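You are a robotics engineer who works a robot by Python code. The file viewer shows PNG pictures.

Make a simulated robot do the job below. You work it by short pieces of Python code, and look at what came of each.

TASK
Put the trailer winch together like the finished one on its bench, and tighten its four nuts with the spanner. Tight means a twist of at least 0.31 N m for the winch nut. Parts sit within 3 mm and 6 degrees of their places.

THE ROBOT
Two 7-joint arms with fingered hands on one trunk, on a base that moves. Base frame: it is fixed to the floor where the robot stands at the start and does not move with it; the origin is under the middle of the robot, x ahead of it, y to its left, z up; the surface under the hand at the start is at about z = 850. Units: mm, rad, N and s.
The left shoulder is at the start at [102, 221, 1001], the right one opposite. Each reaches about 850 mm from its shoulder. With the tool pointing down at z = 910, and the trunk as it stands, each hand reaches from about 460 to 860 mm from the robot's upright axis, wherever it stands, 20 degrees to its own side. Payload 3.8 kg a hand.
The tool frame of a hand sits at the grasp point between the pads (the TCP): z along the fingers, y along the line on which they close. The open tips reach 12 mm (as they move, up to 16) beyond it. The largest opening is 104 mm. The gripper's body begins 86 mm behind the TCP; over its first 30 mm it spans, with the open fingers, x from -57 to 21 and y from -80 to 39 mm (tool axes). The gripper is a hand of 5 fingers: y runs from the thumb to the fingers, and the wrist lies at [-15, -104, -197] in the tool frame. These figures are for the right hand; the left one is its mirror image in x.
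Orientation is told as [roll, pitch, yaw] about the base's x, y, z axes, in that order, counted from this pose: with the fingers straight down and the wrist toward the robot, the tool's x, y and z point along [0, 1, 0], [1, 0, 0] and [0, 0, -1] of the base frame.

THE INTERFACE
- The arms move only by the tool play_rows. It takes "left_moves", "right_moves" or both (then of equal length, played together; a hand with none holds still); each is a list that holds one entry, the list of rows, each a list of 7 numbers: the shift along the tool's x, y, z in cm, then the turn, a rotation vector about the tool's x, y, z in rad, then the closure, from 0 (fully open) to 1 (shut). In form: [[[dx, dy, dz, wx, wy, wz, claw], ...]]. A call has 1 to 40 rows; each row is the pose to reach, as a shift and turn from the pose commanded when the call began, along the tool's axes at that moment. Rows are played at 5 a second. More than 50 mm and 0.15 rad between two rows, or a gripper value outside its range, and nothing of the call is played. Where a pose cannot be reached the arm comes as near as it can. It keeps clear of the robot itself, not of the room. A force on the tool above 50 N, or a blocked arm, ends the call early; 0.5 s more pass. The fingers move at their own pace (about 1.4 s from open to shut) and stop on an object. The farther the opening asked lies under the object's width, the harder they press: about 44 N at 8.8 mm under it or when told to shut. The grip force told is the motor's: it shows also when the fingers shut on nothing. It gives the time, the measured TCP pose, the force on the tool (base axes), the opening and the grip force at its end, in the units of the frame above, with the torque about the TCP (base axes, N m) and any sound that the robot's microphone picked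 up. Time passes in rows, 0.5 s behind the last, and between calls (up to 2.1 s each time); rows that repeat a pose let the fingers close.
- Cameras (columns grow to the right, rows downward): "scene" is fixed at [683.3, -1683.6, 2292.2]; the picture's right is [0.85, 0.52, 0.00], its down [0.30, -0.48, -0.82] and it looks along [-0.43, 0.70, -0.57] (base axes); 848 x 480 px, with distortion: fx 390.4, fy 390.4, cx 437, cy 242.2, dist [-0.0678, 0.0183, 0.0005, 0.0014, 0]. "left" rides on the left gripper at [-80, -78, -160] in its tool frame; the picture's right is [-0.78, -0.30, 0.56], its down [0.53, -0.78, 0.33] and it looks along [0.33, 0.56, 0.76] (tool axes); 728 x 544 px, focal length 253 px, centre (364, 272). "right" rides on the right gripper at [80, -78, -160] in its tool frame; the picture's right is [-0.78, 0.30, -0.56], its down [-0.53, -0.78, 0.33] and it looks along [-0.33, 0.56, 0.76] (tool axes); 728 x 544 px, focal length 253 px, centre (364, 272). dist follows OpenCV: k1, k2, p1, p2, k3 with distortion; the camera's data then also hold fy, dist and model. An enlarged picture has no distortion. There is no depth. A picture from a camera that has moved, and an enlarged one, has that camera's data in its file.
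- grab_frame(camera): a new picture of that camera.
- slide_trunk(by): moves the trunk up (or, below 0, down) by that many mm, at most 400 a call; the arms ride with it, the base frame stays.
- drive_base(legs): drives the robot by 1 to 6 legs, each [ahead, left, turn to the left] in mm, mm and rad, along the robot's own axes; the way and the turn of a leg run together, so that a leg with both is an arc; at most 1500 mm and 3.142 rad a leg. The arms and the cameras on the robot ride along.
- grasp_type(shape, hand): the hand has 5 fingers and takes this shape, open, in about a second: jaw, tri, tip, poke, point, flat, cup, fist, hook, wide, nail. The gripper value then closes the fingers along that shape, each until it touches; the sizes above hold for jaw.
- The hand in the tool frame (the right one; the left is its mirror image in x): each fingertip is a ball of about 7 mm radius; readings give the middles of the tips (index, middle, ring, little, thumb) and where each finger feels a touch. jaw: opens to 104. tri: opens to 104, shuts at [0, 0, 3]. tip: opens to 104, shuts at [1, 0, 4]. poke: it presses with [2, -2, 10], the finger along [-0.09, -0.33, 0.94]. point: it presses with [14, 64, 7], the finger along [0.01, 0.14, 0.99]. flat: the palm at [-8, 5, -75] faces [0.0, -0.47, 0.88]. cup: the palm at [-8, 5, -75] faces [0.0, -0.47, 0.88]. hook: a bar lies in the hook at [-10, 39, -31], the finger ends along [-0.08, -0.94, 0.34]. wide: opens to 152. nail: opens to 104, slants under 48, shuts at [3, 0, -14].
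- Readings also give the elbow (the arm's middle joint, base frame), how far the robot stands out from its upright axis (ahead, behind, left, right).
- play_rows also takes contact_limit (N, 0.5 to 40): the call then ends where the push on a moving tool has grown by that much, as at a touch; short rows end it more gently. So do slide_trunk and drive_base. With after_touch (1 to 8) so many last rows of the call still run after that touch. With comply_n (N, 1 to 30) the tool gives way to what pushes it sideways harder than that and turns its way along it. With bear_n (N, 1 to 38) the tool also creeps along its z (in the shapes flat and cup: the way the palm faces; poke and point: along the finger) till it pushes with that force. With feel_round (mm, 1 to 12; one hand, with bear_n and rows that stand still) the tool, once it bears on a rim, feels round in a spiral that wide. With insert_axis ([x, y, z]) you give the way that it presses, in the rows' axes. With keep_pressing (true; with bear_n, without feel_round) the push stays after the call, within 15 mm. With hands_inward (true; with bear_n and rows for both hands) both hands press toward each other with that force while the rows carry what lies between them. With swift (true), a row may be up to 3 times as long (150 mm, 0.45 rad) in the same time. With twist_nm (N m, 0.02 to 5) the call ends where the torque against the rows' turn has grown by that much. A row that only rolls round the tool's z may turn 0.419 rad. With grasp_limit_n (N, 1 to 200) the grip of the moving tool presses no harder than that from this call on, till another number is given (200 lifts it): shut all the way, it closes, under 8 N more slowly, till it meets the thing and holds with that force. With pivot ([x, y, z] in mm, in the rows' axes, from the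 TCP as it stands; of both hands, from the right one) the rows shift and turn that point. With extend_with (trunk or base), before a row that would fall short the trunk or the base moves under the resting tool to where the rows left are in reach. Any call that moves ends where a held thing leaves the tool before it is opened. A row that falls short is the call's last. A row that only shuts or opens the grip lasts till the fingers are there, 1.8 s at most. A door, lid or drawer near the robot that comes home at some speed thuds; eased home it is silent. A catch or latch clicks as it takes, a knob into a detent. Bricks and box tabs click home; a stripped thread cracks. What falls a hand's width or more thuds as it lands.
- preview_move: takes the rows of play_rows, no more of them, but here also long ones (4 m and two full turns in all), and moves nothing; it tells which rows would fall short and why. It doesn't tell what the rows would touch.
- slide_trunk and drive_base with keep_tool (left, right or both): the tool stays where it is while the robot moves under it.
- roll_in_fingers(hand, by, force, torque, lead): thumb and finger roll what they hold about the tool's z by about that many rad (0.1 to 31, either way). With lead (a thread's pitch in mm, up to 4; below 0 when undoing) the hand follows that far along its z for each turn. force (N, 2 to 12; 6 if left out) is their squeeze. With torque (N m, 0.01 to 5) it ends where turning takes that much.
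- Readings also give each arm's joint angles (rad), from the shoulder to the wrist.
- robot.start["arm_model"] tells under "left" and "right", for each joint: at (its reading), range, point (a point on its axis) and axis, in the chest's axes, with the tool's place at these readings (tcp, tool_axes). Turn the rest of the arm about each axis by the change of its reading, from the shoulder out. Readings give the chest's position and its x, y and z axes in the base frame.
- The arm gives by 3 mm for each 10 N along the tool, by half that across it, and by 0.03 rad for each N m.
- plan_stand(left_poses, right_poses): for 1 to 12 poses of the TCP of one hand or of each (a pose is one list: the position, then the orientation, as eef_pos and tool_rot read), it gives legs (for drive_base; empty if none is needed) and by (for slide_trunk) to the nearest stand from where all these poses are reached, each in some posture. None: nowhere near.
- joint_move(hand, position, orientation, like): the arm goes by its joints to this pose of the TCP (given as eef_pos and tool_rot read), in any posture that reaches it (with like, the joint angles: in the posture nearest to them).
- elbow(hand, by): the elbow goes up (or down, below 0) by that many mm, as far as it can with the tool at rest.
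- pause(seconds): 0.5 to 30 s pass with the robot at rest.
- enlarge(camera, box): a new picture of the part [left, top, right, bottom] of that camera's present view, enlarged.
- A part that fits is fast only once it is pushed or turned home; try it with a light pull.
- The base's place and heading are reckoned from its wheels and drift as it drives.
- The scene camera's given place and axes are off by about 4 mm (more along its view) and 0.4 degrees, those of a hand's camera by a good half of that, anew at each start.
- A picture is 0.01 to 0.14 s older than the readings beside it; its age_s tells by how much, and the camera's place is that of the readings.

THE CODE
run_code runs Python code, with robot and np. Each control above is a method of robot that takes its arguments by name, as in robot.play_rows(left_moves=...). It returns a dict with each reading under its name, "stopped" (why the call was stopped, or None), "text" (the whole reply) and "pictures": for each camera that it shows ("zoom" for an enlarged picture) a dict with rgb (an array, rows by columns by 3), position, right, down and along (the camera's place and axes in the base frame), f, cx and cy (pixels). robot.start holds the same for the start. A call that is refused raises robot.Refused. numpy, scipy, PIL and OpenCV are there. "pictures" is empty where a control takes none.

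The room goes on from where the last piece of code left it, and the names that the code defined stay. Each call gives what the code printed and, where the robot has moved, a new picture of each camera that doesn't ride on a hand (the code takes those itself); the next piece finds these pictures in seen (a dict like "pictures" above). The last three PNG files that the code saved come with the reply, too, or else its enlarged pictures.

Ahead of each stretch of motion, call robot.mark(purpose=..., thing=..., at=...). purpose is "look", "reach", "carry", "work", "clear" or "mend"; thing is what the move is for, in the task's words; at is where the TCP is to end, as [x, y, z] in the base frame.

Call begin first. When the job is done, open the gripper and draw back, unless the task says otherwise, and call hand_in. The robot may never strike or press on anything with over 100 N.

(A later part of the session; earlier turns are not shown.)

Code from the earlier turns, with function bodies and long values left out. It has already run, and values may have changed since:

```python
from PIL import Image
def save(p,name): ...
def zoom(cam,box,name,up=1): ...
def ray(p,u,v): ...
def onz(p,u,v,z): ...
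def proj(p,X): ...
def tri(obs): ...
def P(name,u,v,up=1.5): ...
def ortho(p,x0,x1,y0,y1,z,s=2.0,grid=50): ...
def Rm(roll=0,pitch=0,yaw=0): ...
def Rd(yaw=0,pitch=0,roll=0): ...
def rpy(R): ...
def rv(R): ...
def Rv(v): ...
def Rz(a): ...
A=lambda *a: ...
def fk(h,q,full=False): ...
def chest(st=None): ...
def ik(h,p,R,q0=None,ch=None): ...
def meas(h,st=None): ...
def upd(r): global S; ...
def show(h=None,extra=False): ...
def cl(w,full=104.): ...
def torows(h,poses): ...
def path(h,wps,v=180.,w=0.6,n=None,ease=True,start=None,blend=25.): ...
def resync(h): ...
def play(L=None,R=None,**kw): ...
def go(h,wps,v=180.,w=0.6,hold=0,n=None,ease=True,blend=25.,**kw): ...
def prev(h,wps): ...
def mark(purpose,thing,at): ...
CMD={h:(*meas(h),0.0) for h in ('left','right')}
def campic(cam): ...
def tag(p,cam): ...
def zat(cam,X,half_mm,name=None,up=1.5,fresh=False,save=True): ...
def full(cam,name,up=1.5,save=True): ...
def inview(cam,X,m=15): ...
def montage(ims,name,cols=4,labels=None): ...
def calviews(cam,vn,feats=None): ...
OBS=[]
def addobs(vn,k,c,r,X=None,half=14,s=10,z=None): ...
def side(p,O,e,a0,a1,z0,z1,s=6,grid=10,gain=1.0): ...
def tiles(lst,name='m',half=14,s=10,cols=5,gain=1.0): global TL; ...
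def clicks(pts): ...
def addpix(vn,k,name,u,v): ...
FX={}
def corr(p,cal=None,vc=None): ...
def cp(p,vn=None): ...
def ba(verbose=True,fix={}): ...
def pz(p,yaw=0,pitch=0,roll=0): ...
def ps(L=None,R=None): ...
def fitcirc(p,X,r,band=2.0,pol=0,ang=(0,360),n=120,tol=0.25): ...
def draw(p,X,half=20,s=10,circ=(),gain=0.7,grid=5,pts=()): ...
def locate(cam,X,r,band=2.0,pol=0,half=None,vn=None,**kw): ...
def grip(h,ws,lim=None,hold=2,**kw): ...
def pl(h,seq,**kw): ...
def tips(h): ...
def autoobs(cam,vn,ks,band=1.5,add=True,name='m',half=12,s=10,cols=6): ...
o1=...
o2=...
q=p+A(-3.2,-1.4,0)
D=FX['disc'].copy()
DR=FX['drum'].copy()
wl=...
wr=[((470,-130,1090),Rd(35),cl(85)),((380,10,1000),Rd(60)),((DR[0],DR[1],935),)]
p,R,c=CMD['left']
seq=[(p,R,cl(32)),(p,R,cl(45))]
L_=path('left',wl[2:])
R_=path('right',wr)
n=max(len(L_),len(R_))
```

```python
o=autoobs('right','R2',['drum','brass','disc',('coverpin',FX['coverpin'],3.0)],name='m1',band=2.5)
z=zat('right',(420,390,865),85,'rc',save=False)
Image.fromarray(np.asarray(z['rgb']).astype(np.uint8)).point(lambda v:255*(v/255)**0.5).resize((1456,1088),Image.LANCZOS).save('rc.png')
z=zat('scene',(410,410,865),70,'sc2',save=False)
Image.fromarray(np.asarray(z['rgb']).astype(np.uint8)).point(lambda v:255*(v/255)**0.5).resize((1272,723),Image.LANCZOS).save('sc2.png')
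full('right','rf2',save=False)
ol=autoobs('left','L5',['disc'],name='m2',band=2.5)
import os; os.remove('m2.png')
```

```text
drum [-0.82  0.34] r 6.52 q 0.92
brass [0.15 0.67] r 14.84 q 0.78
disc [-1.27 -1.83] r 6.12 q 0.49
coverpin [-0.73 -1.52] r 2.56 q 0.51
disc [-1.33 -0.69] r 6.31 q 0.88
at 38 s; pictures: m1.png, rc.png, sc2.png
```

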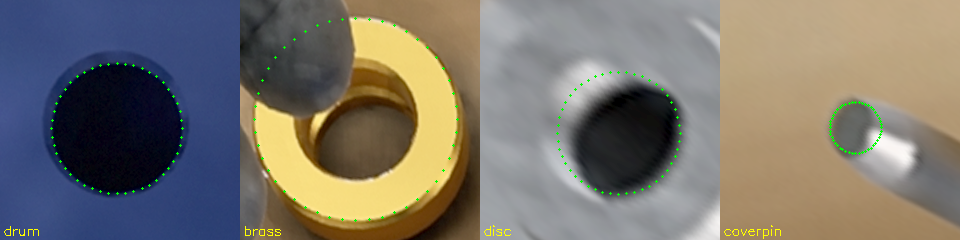

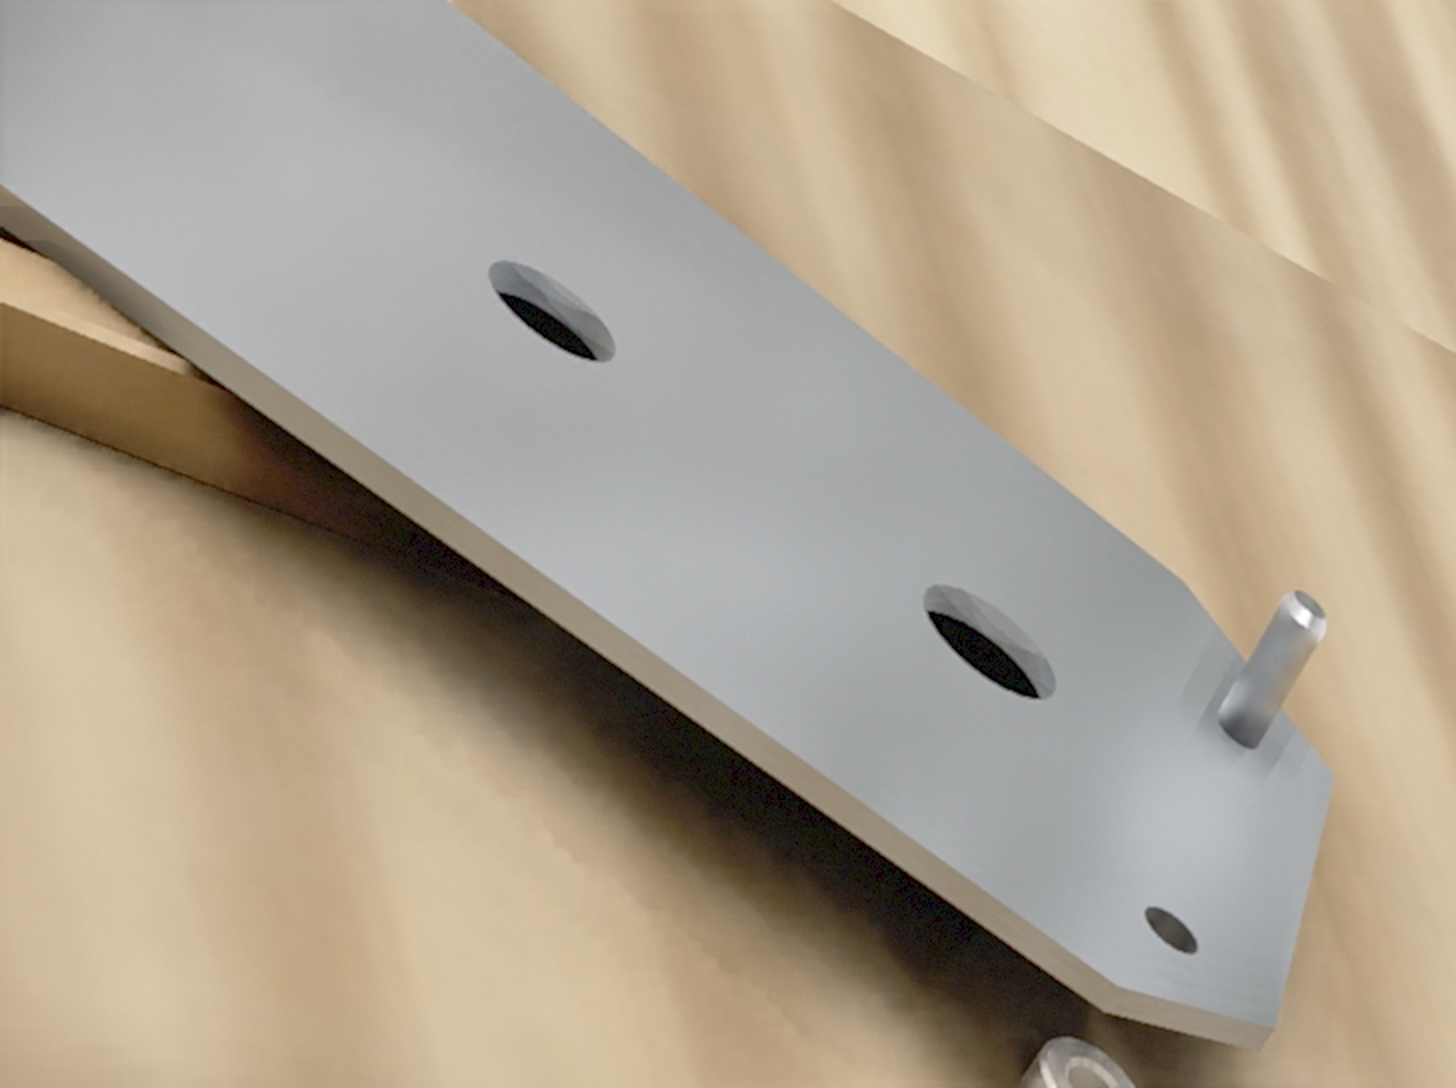

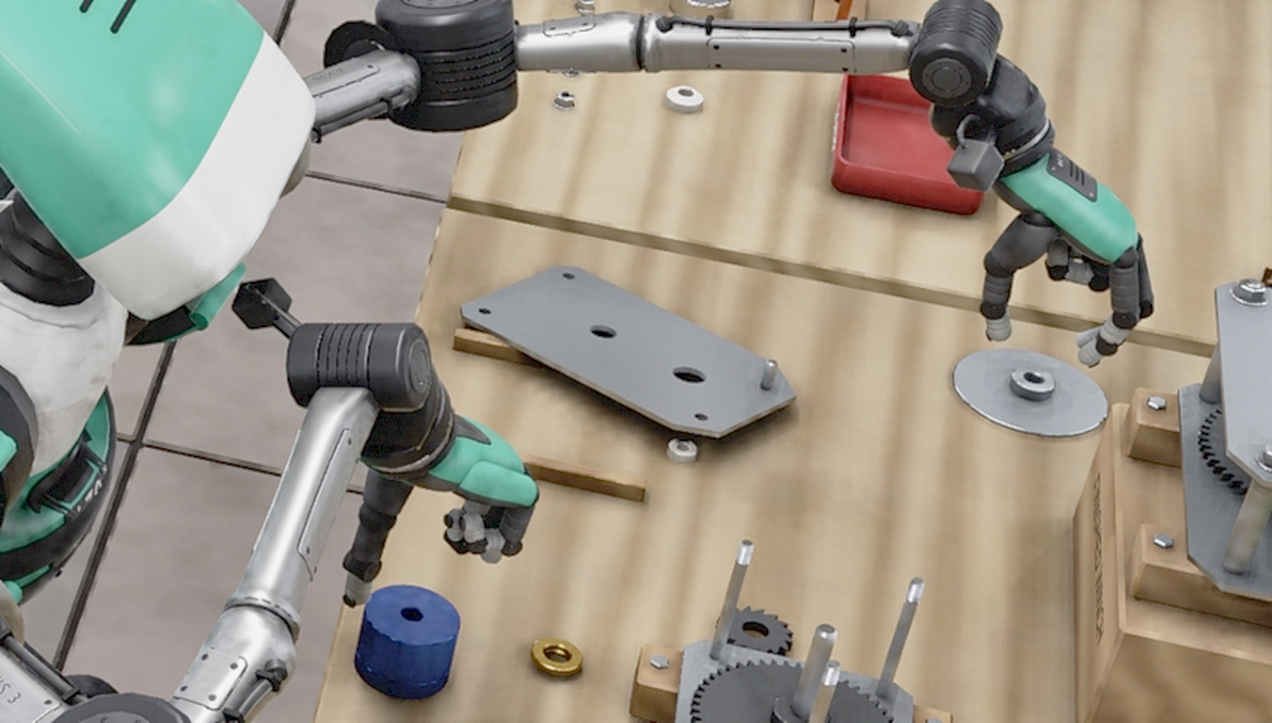

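```python
resync('right'); R60=Rd(60)
mark('reach','drum',(371.7,24.6,882))
seq=path('right',[((371.7,24.6,882),R60,cl(72))],v=110); p=seq[-1][0]
seq+=[(p,R60,cl(w)) for w in (68,64,60,56,52,49,49)]
pl('right',seq,grasp_limit_n=15); show('right'); tips('right')
z=zat('right',(372,24,890),45,'g')
```

```text
right pos [371.8, 24.4, 882.2] rpy [-0.3 -0.1 59.9] F [-0.7, -0.6, -0.4] T [-0.03, 0.02, 0.04] w 51.3 gf 11.1 q [1.937, 0.749, -1.349, 2.393, -1.751, 1.194, -2.477]
   | left_mean force: [0.03, -0.12, 0.15]
   | right_mean force: [-0.08, -0.03, 0.02]
   | right_touch: [[8.2, 29.5, 3.9], [-6.7, 28.9, 4.2], -, -, [0.2, -27.5, 3.0]]
   | right joints allow a turn about the tool's z of: [5.934, -0.349]
right tips [[8.7, 34.9, 4.0], [-9.0, 33.7, 4.3], [-25.3, -5.0, -64.7], [-36.9, -5.5, -70.5], [0.5, -32.9, 2.4]]
at 43 s; pictures: scene, g.png
```

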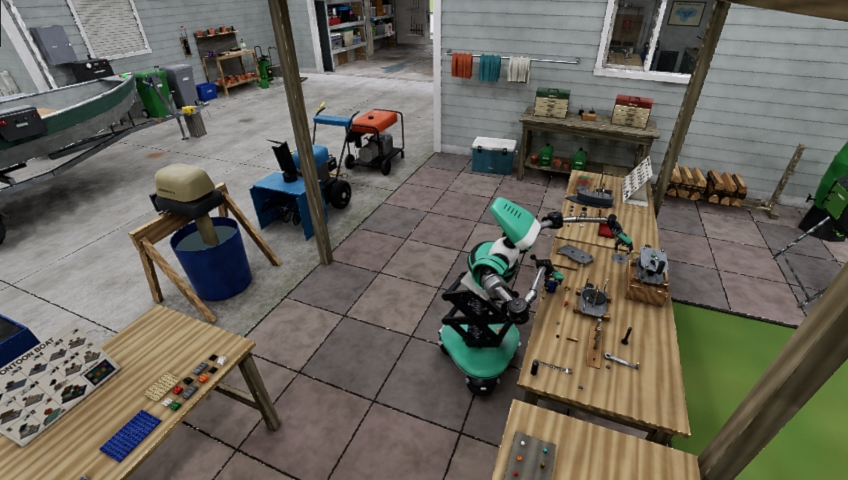

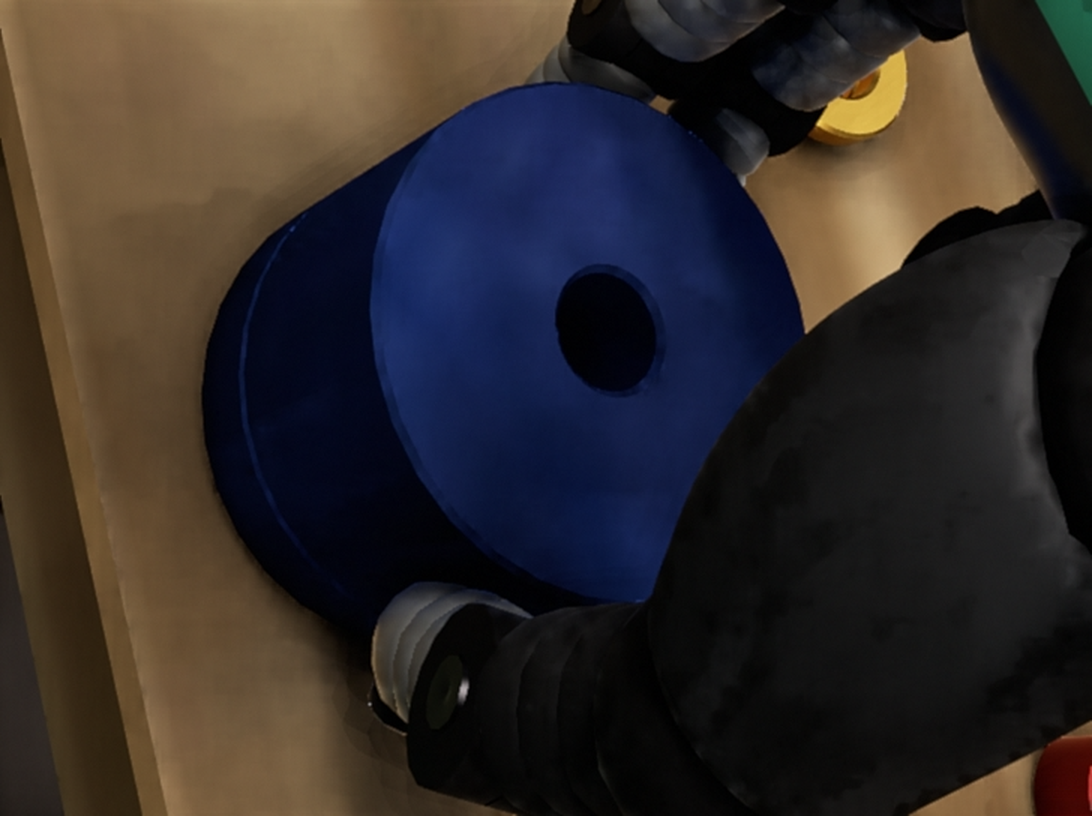

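```python
def inhand(h,X):
    p,R=meas(h); return R.T@(np.array(X)-p)
def tobase(h,x):
    p,R=meas(h); return p+R@np.array(x)
C,r_,z=locate('right',(372,24.6,897.5),7.2,1.0); hd=inhand('right',C); print(hd)
R10=Rd(10); AX=FX['axle']
mark('carry','drum',(AX[0],AX[1],931))
T=A(AX[0],AX[1],0)-R10@A(hd[0],hd[1],0)
wp=[((374,25,960),None,cl(47)),((460,30,1032),Rd(40)),((T[0],T[1],1030),R10),((T[0],T[1],1016),)]
print(prev('right',wp+[((T[0],T[1],930),)]))
go('right',wp,v=160,hold=1); show('right'); tips('right')
full('right','rf'); zat('scene',(420,50,880),70,'sc')
o=autoobs('right','R3',['pin','studA','studB','studC','pawl','brass','spacer1',('held',tobase('right',hd),7.2)],name='m1',band=2.0)
```

```text
circle [371.33  25.85 897.5 ] r 6.99 q 0.61
[  1.061   1.036 -15.304]
every row is in reach
right fingertips at the last pose, as now bent (base frame): [[631.0, 52.0, 928.0], [633.0, 35.0, 928.0], [597.0, 12.0, 997.0], [600.0, 0.0, 1002.0], [566.0, 32.0, 928.0]]
right pos [598.0, 37.4, 1017.3] rpy [-0.4 -0.3 10.2] F [0.4, -0.5, -1.2] T [0.01, 0.0, -0.02] w 50.0 gf 15.1 q [2.246, 0.302, -1.417, 1.463, -1.808, 1.511, -2.154]
   | right_touch: [[7.9, 30.0, 4.0], [-7.0, 29.0, 4.0], -, -, [-0.6, -27.6, 3.1]]
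   | right joints allow a turn about the tool's z of: [1.396, -0.698]
right tips [[9.4, 34.1, 3.9], [-8.5, 32.2, 4.1], [-25.4, -4.5, -66.0], [-36.9, -5.5, -70.5], [-0.2, -32.5, 2.6]]
pin [-0.15  0.49] r 2.35 q 0.46
studA [-2.25  0.19] r 2.98 q 1.00
studB [-1.27  0.51] r 2.93 q 0.92
studC [-1.84  1.56] r 2.92 q 0.92
pawl [-1.22  1.2 ] r 5.09 q 0.84
brass [-0.88  0.68] r 14.77 q 1.00
spacer1 [-1.    1.49] r 6.09 q 0.49
held [-0.52  2.48] r 6.61 q 0.72
at 46 s; pictures: scene, rf.png, sc.png, m1.png
```

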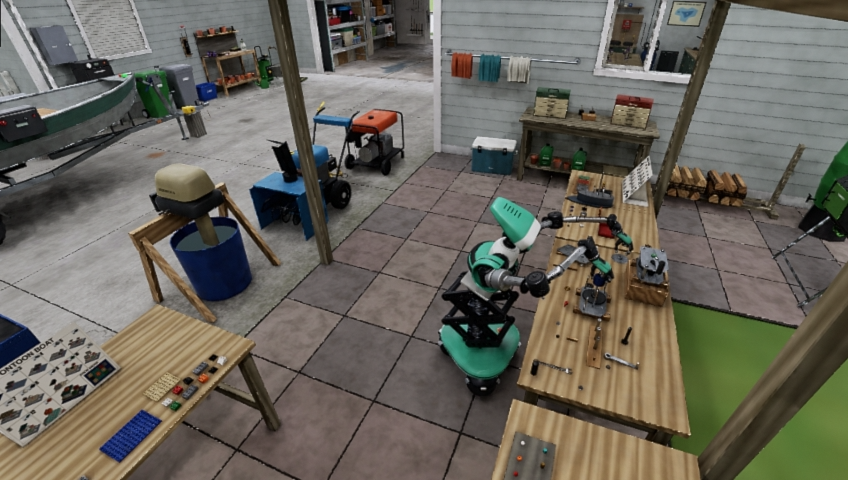

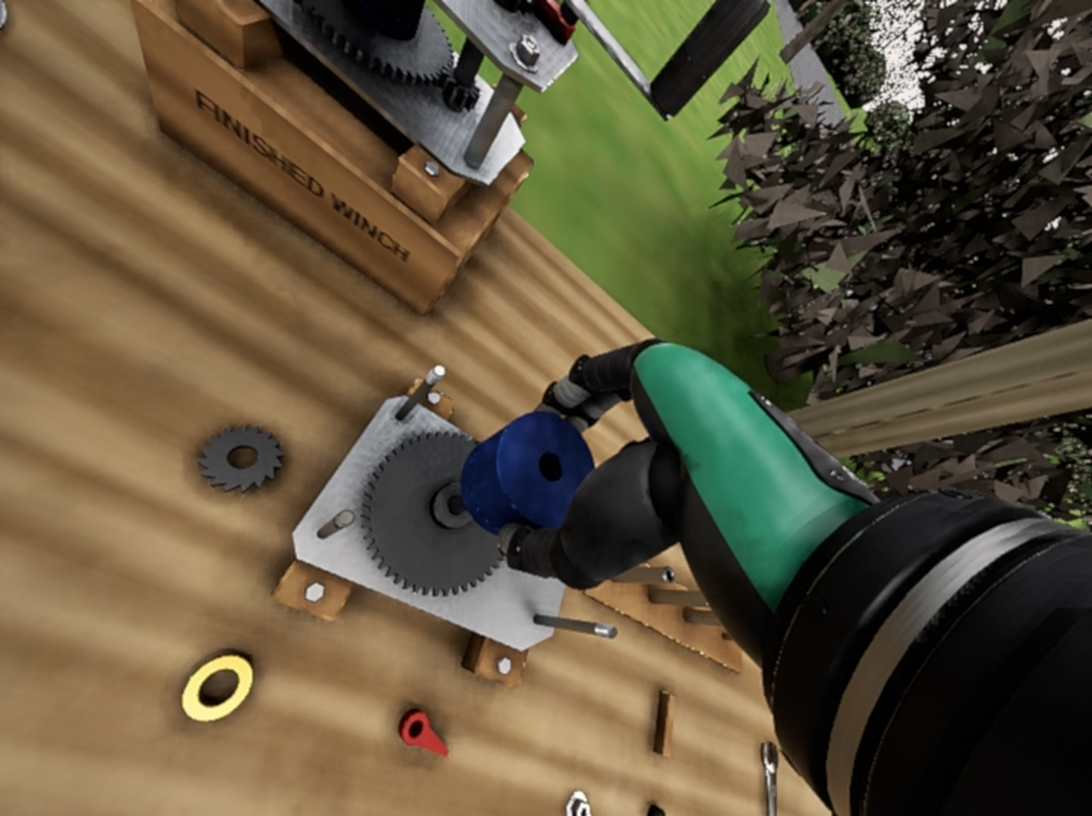

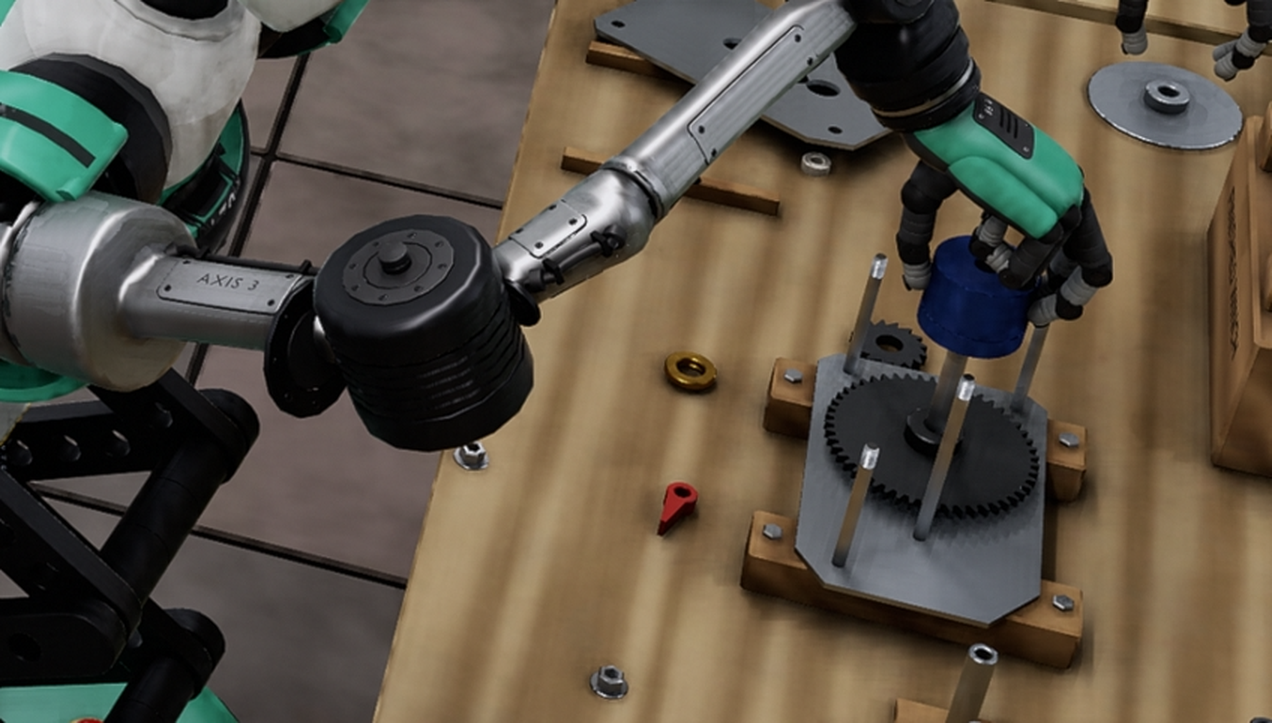

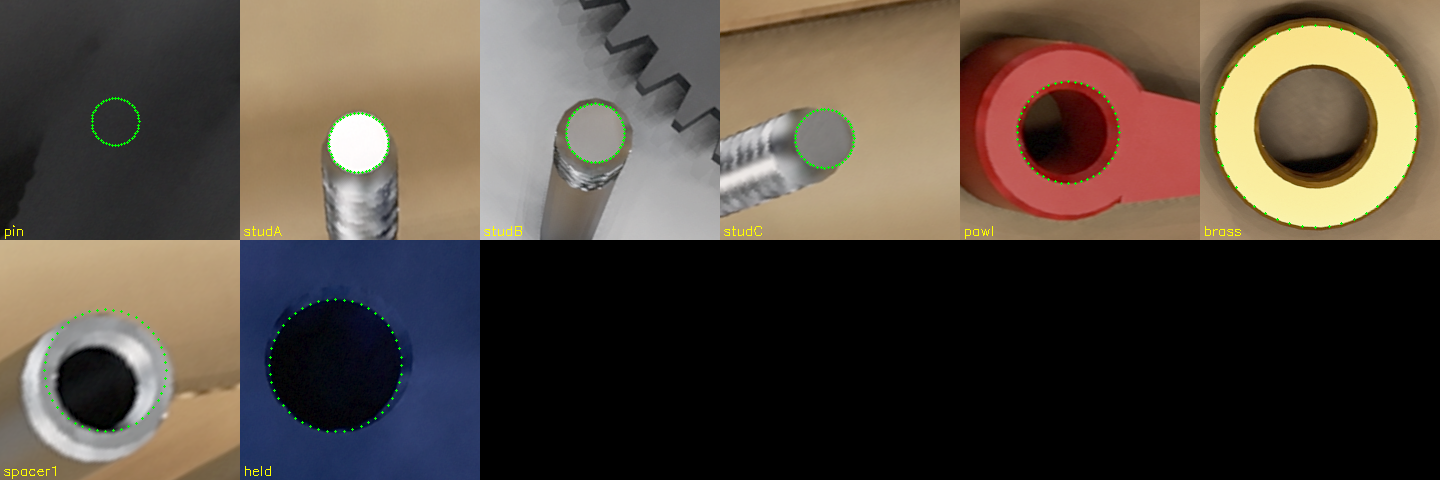

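```python
for k in ('studA','studB','studC','pawl','brass'): OBS.append(o[k])
ba(1); print({k:FX[k].round(1) for k in ['axle','pin','studA','studB','studC']})
H=tobase('right',hd)
z=cp(zat('right',H-A(0,0,20),45),'R3')
C,rr,q=fitcirc(z,H+A(0,2,0),28.3,2.0,ang=(0,180)); print(C,rr,q)
Cb,rb,q=fitcirc(z,C-A(0,0,33),29.2,2.0,ang=(90,180)); print(Cb,rb,q)
montage([draw(z,C+A(-5,5,0),42,11,[(C,28.4),(C,7.2),(C-A(0,0,33.5),29.2),(C-A(0,0,45.5),29.2)],gain=0.5)],'m')
```

```text
left [-0.16 -0.04  1.32] [ 0.7 -0.9 -1.3] sd [0.97 0.91 0.94] [1.2 1.2 1.1]
right [ 1.72  0.01 -3.8 ] [-2.  -0.6 -1.7] sd [1.   0.91 1.  ] [1.4 1.3 1.2]
scene [-0.15  0.43  2.19] [-0.6 -0.2  3.6] sd [2.53 2.57 2.46] [1.2 1.1 1.4]
L0 rms 0.21 [('cv_c0', np.float64(1.0))] [ 0.  -0.   0.5 -0.5 -0.2  0.8]
R0 rms 0.09 [] [-0.6 -0.1 -0.4 -0.5  1.3 -0.3]
L1 rms 0.24 [] [ 0.1 -0.6 -0.3 -1.3 -0.1 -0.5]
L2 rms 0.29 [] [-0.2  1.2  0.1  1.7  1.1  1.1]
S rms 0.54 [('m_pin', np.float64(1.7)), ('m_C', np.float64(1.3)), ('m_A', np.float64(1.3))] 
L3 rms 0.08 [] [-0.2 -0.4 -0.  -0.1  0.1 -0.2]
L4 rms 0.10 [] [ 0.4  0.2 -0.3 -0.1 -1.  -0.2]
R1 rms 0.09 [] [ 0.2  0.2  0.1  0.8 -0.9 -0.1]
R3 rms 0.07 [] [ 0.2 -0.2  0.4 -0.3  0.1  0.6]
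{'axle': array([597.9,  38.7, 976.8]), 'pin': array([ 610.3,  -31.4, 1008.8]), 'studA': array([634.1, 111. , 976.6]), 'studB': array([539.3,  94.4, 976.9]), 'studC': array([575.6, -77.3, 976.4])}
[ 599.655   40.506 1032.603] 29.099053715805184 0.7333333333333333
[600.228  39.248 999.603] 28.750744484171598 0.7416666666666667
at 46 s; pictures: m.png
```

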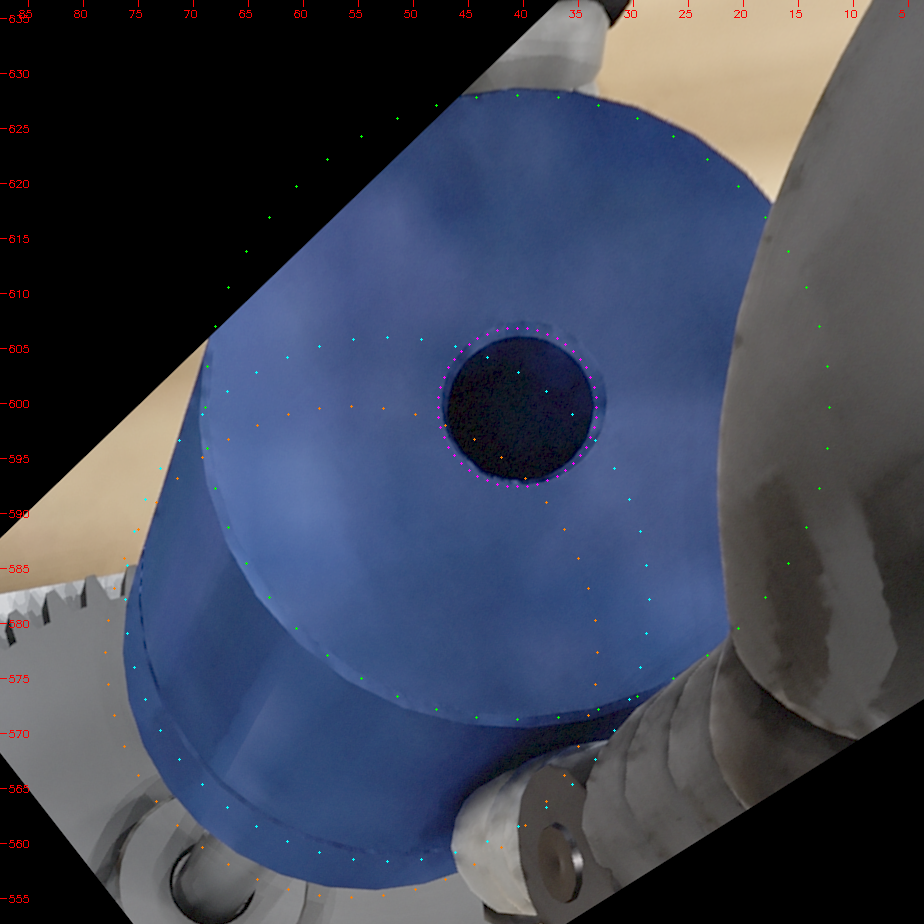

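```python
p,R,c=CMD['right']; q=p+A(-2.3,-0.3,0)
seq=[(q+A(0,0,-k),R,c) for k in np.arange(4,96,4.8)]
pl('right',seq,contact_limit=6); show('right'); tips('right')
zat('right',(600,38,930),60,'rz'); zat('scene',(600,38,920),60,'sc')
```

```text
STOPPED: stopped in row 20 (right hand): the force on the tool changed by as much as was asked; the commanded pose now lies on the row's line, as far along as the tool got
right pos [596.0, 37.9, 929.6] rpy [-0.3 -0.5 10.3] F [2.0, 0.4, 0.0] T [0.02, 0.03, 0.01] w 50.0 gf 14.9 q [2.124, 0.367, -1.506, 1.628, -1.929, 1.408, -2.03]
   | right_touch: [[8.3, 30.1, 3.6], [-7.9, 28.8, 4.4], -, -, [-0.2, -27.3, 3.5]]
   | right joints allow a turn about the tool's z of: [1.745, -0.698]
   | stopped in row 20 (right hand): the force on the tool changed by as much as was asked; the commanded pose now lies on the row's line, as far along as the tool got
right tips [[9.4, 34.1, 3.9], [-8.5, 32.2, 4.1], [-25.4, -4.5, -66.0], [-36.9, -5.5, -70.5], [-0.2, -32.5, 2.6]]
at 51 s; pictures: scene, rz.png, sc.png
```

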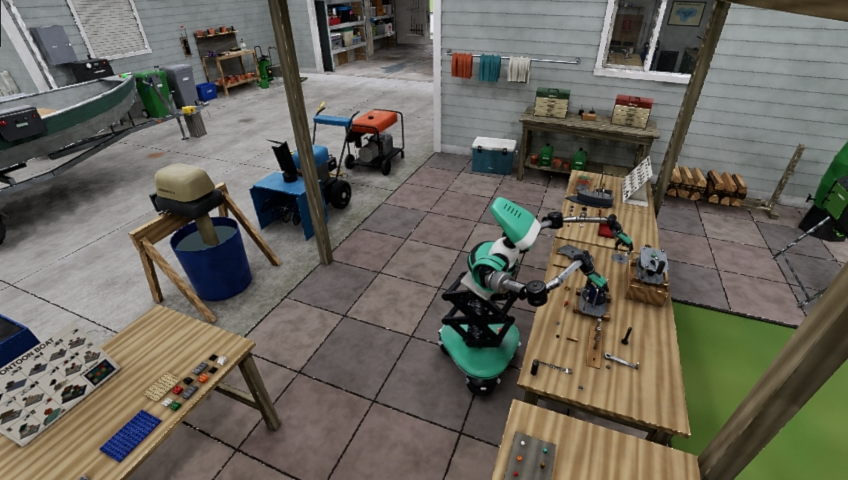

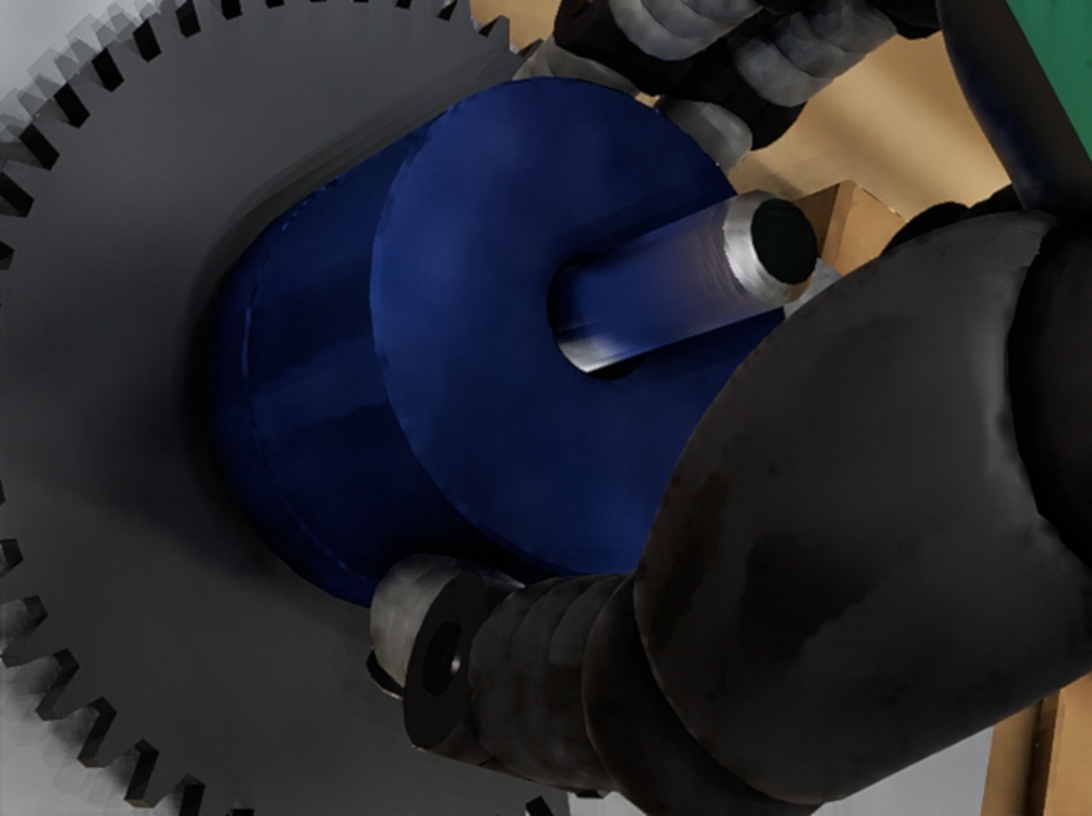

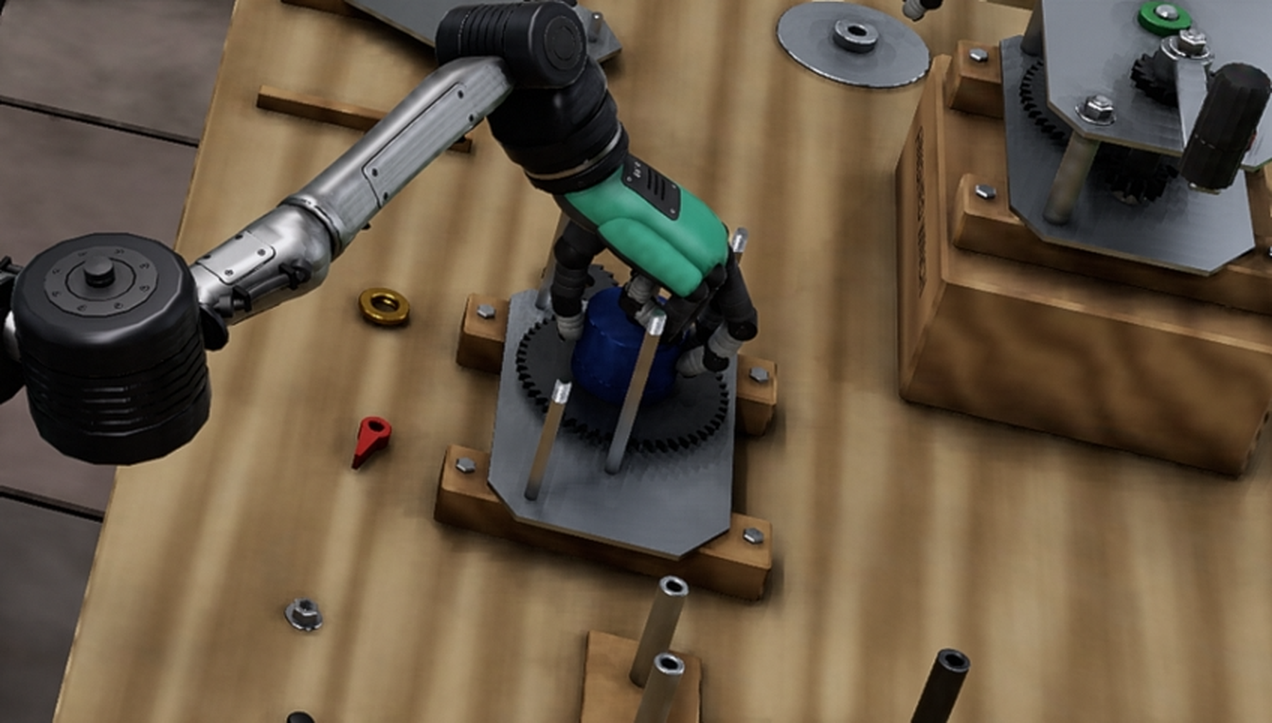

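```python
z=cp(zat('left',(653,528,858),62))
C,rr,q=fitcirc(z,(653,528,866),13.3,2.5); print(C,rr,q)
for zz in (852,854,856):
    Cb,rb,q=fitcirc(z,(C[0],C[1],zz),49.5,2.5,ang=(-110,60)); print(Cb,rb,q)
montage([draw(z,C,55,8,[(C,rr),(Cb,rb)],gain=1,grid=10)],'m'); DC=C.copy()
```

```text
[652.596 529.434 866.   ] 13.711521293088033 0.7
[654.348 531.043 852.   ] 50.076120838997475 0.925
[653.611 530.267 854.   ] 49.76080802339769 0.85
[653.035 529.323 856.   ] 49.22583956227949 0.8916666666666667
at 51 s; pictures: m.png
```

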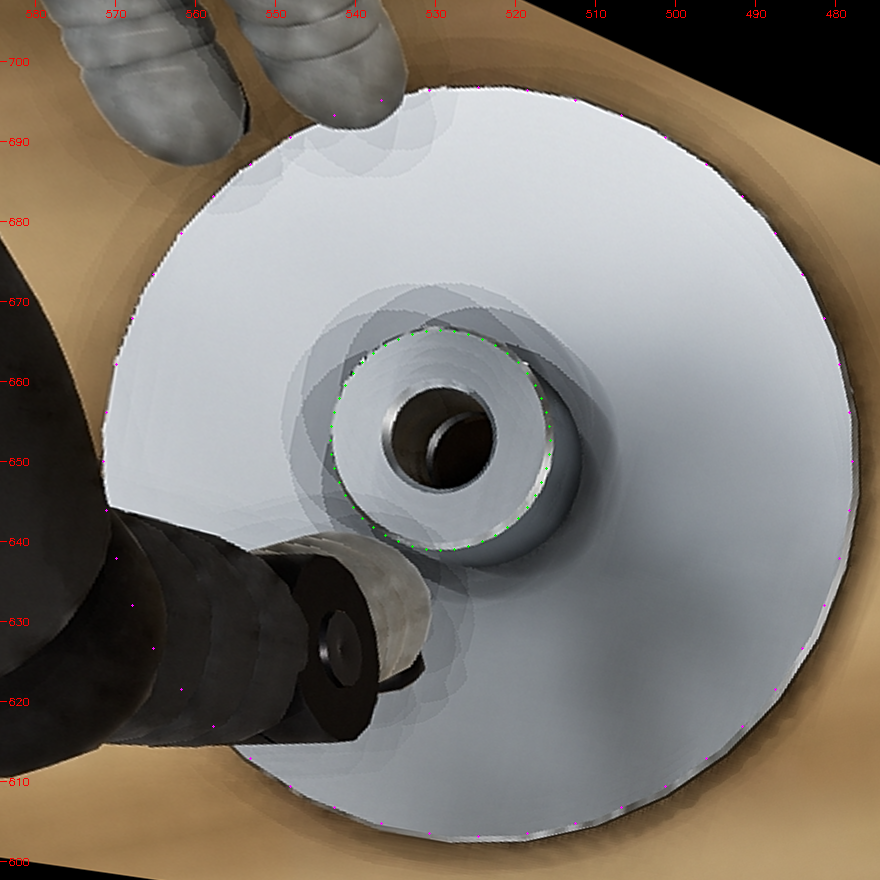

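```python
resync('left'); RL=Rd(10); DC=A(652.9,529.6,866); SP1=FX['spacer1']
mark('clear','drum',(598,38,1030))
p,R,c=CMD['right']
seq=[(p,R,cl(60)),(p,R,cl(68))]
pl('right',seq+path('right',[((598,38,1040),R10)],start=seq[-1]))
resync('right')
mark('reach','drum flange disc',(DC[0],DC[1],866))
wr=[((650,-120,1040),Rd(0),cl(45)),((SP1[0],SP1[1],965),Rd(0),cl(32))]
R_=path('right',wr); tl=DC-RL@A(0,1.5,0)
L_=path('left',[((tl[0],tl[1],868.5),RL,cl(38))],n=len(R_))
play(L=L_,R=R_); show()
p,R,c=CMD['left']
pl('left',[(p-A(0,0,k),R,c) for k in (1,2,3,4,5,6)],contact_limit=2); show('left')
p,R,c=CMD['left']; p=p+A(0,0,0.5)
pl('left',[(p,R,cl(w)) for w in (34,30,27,24,21,20,20)],grasp_limit_n=11); show('left'); tips('left')
z=zat('left',DC,30,'g')
```

```text
left pos [649.7, 528.4, 868.2] rpy [ 0.2 -0.1 10.3] F [-0.5, 0.4, -0.8] T [0.02, 0.03, 0.05] w 38.8 gf 0.0 q [1.812, 1.236, -1.29, 1.227, 1.368, -1.117, 0.173]
right pos [661.2, -158.7, 962.5] rpy [0.3 0.  0.1] F [-0.5, 0.2, -0.3] T [-0.03, 0.03, 0.0] w 33.5 gf 0.0 q [2.112, 0.728, -1.442, 1.55, -1.88, 1.405, -2.313]
   | left joints allow a turn about the tool's z of: [0.873, -1.745]
   | right joints allow a turn about the tool's z of: [1.745, -0.524]
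STOPPED: stopped in row 6 (left hand): the force on the tool changed by as much as was asked; the commanded pose now lies on the row's line, as far along as the tool got
left pos [651.4, 529.1, 865.0] rpy [ 0.2 -0.1 10.3] F [-0.4, -0.3, 0.8] T [0.01, 0.03, 0.03] w 38.9 gf 0.0 q [1.805, 1.234, -1.288, 1.225, 1.368, -1.112, 0.173]
   | left_touch: [-, -, -, -, [-3.6, -31.7, 12.1]]
   | left joints allow a turn about the tool's z of: [0.873, -1.745]
   | stopped in row 6 (left hand): the force on the tool changed by as much as was asked; the commanded pose now lies on the row's line, as far along as the tool got
left pos [651.3, 528.3, 866.8] rpy [ 0.2 -0.1 10.3] F [1.8, -0.5, -0.2] T [0.0, 0.03, 0.02] w 25.7 gf 10.9 q [1.805, 1.234, -1.288, 1.225, 1.367, -1.112, 0.175]
   | left_mean force: [0.3, -0.27, 0.33]
   | left_touch: [[-4.2, 14.6, 3.5], [6.1, 15.3, 3.6], -, -, [0.6, -12.1, 3.0]]
   | right_mean force: [-0.03, 0.14, 0.05]
   | left joints allow a turn about the tool's z of: [0.873, -1.745]
left tips [[-8.9, 19.0, 3.2], [8.8, 19.5, 3.3], [25.6, -5.2, -64.8], [37.9, -4.8, -69.9], [-0.7, -17.5, 2.9]]
at 60 s; pictures: scene, g.png
```

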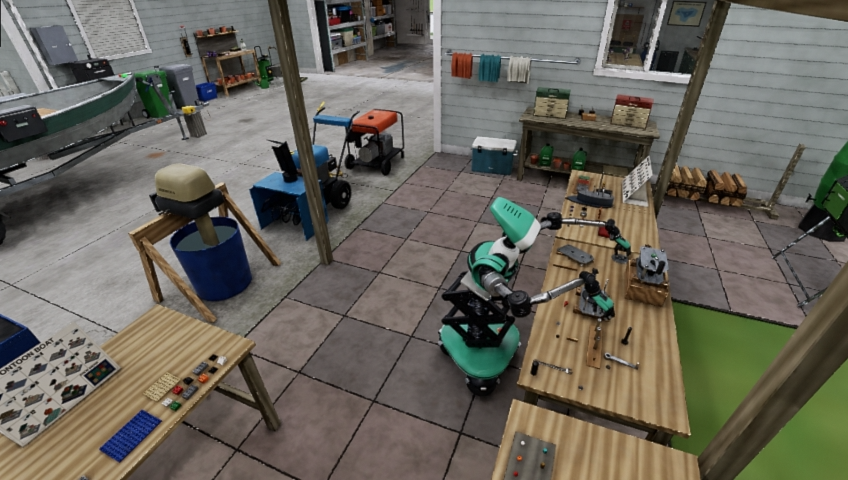

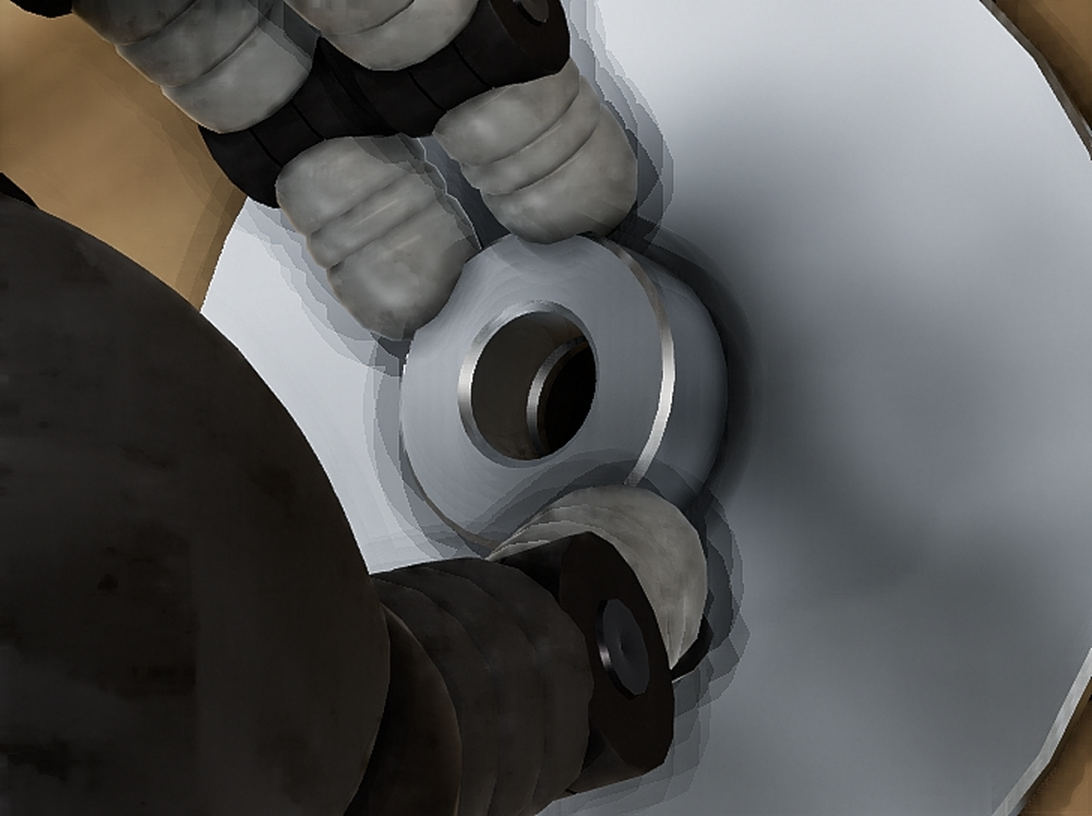

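```python
C,r_,z=locate('left',(653,529.6,866),7.15,1.0); hd=inhand('left',C); print(hd)
R0_=Rd(0); AX=FX['axle']
T=A(AX[0],AX[1],0)-R0_@A(hd[0],hd[1],0)
wp=[((645,520,910),),((600,380,1010),R0_),((T[0],T[1],1015),),((T[0],T[1],1000),)]
t=prev('left',wp+[((T[0],T[1],955),)]); print(t); assert 'every' in t
mark('carry','drum flange disc',(AX[0],AX[1],959))
resync('left'); go('left',wp,v=170,hold=1); show('left'); tips('left')
o=autoobs('left','L6',['pin','studA','studB','studC','pawl','brass',('held',tobase('left',hd),7.15)],name='m1',band=1.6)
o2=autoobs('right','R4',['pin','studC',('spacer1',FX['spacer1'],6.8)],name='m2',band=1.6)
zat('left',tobase('left',hd),50,'g')
```

```text
circle [653.12 529.31 866.  ] r 6.34 q 1.00
[0.67  1.968 0.804]
every row is in reach
left fingertips at the last pose, as now bent (base frame): [[611.0, 30.0, 953.0], [611.0, 47.0, 953.0], [587.0, 63.0, 1021.0], [587.0, 75.0, 1026.0], [575.0, 38.0, 954.0]]
STOPPED: stopped in row 4 (left hand): the held thing left the tool; the commanded pose is now the measured one
left pos [647.0, 520.8, 894.2] rpy [ 0.1 -0.1  9.7] F [-0.2, 0.8, -0.6] T [-0.02, 0.03, 0.03] w 17.4 gf 0.0 q [1.836, 1.236, -1.243, 1.257, 1.351, -1.19, 0.182]
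   | left joints allow a turn about the tool's z of: [0.873, -1.745]
   | stopped in row 4 (left hand): the held thing left the tool; the commanded pose is now the measured one
left tips [[-8.7, 15.6, 4.4], [9.1, 16.9, 3.9], [25.4, -6.9, -56.3], [36.3, -7.9, -62.0], [-0.8, -18.1, 2.6]]
held [-2.17 -0.98] r 7.47 q 0.44
pin [0.15 0.99] r 2.97 q 1.00
studC [-0.23  0.77] r 3.40 q 0.64
spacer1 [0.24 1.21] r 7.39 q 0.77
at 61 s; pictures: scene, m1.png, m2.png, g.png
```

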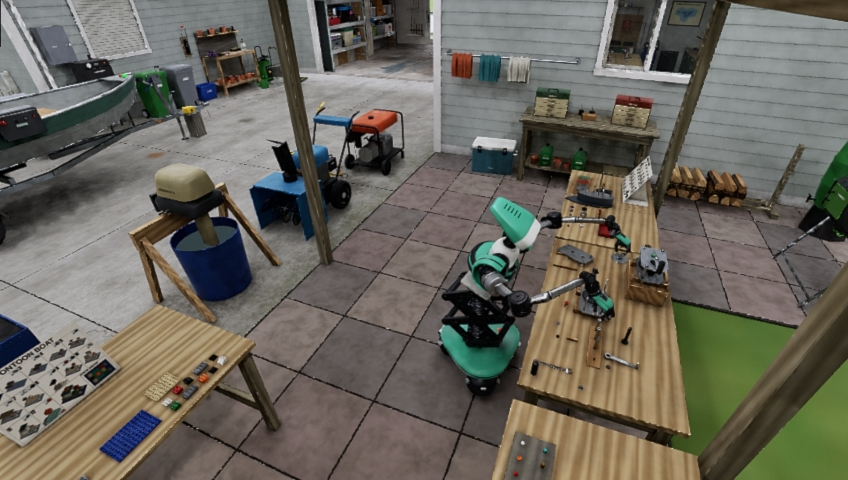

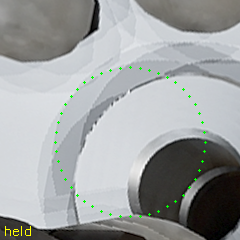

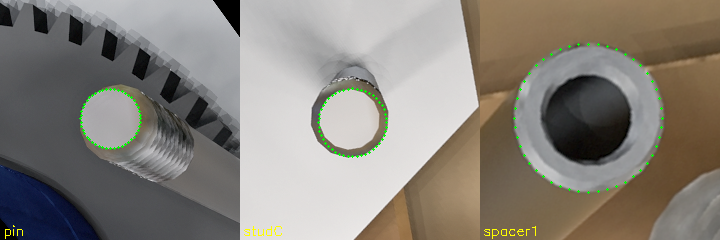

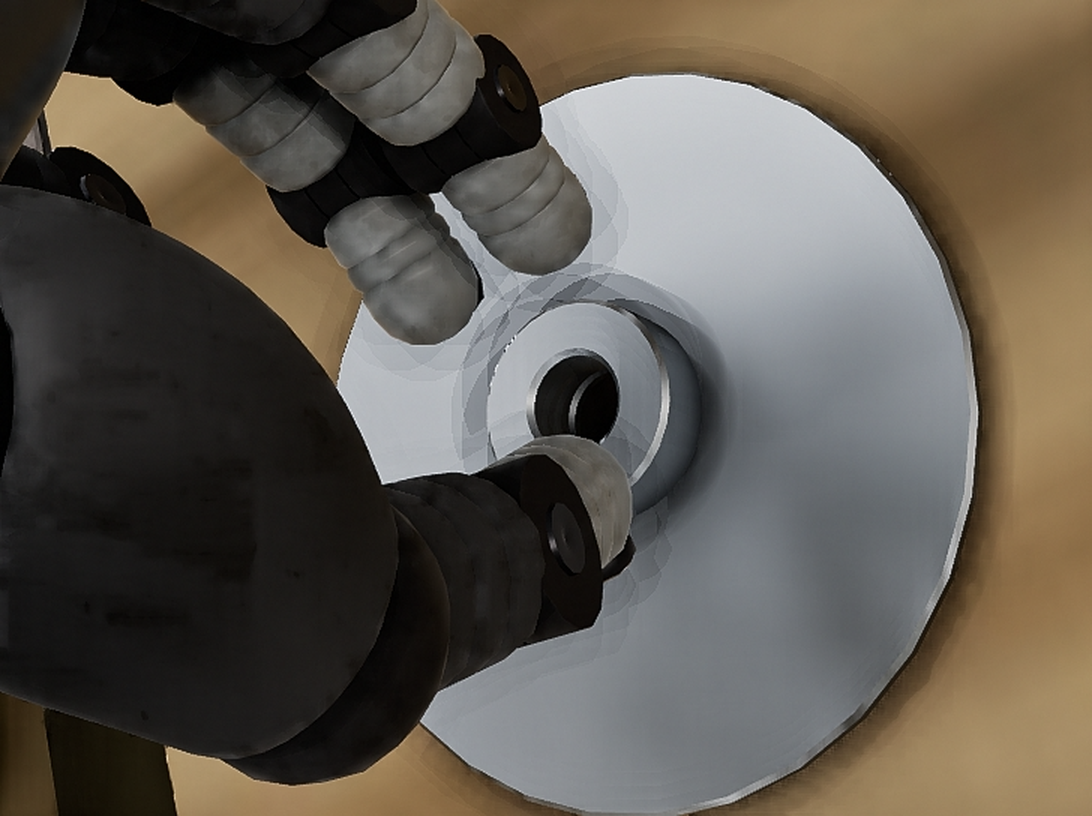

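```python
mark('mend','drum flange disc',(652,529,855))
upd(robot.grasp_type(shape='nail',hand='left')); CMD['left']=(*CMD['left'][:2],0.0); show('left'); tips('left')
C,r_,z=locate('left',(653,529.6,866),7.15,3.0); C2,r2,_=locate('left',C,13.3,1.0)
zat('left',tobase('left',(0,0,0)),70,'g'); zat('scene',tobase('left',(0,0,-20)),50,'sc')
```

```text
left pos [646.5, 520.6, 894.4] rpy [ 0.1 -0.2  9.7] F [-0.5, -0.2, 0.2] T [0.02, 0.01, 0.01] w 91.7 gf 0.0 q [1.836, 1.236, -1.243, 1.257, 1.351, -1.189, 0.182]
left tips [[-1.4, 58.2, 2.0], [8.9, -4.1, -44.7], [25.4, -6.9, -56.3], [36.3, -7.9, -62.0], [-0.6, -58.2, 2.0]]
circle [649.67 528.24 866.  ] r 7.14 q 0.93
circle [649.65 528.19 866.  ] r 13.31 q 0.97
at 64 s; pictures: scene, g.png, sc.png
```

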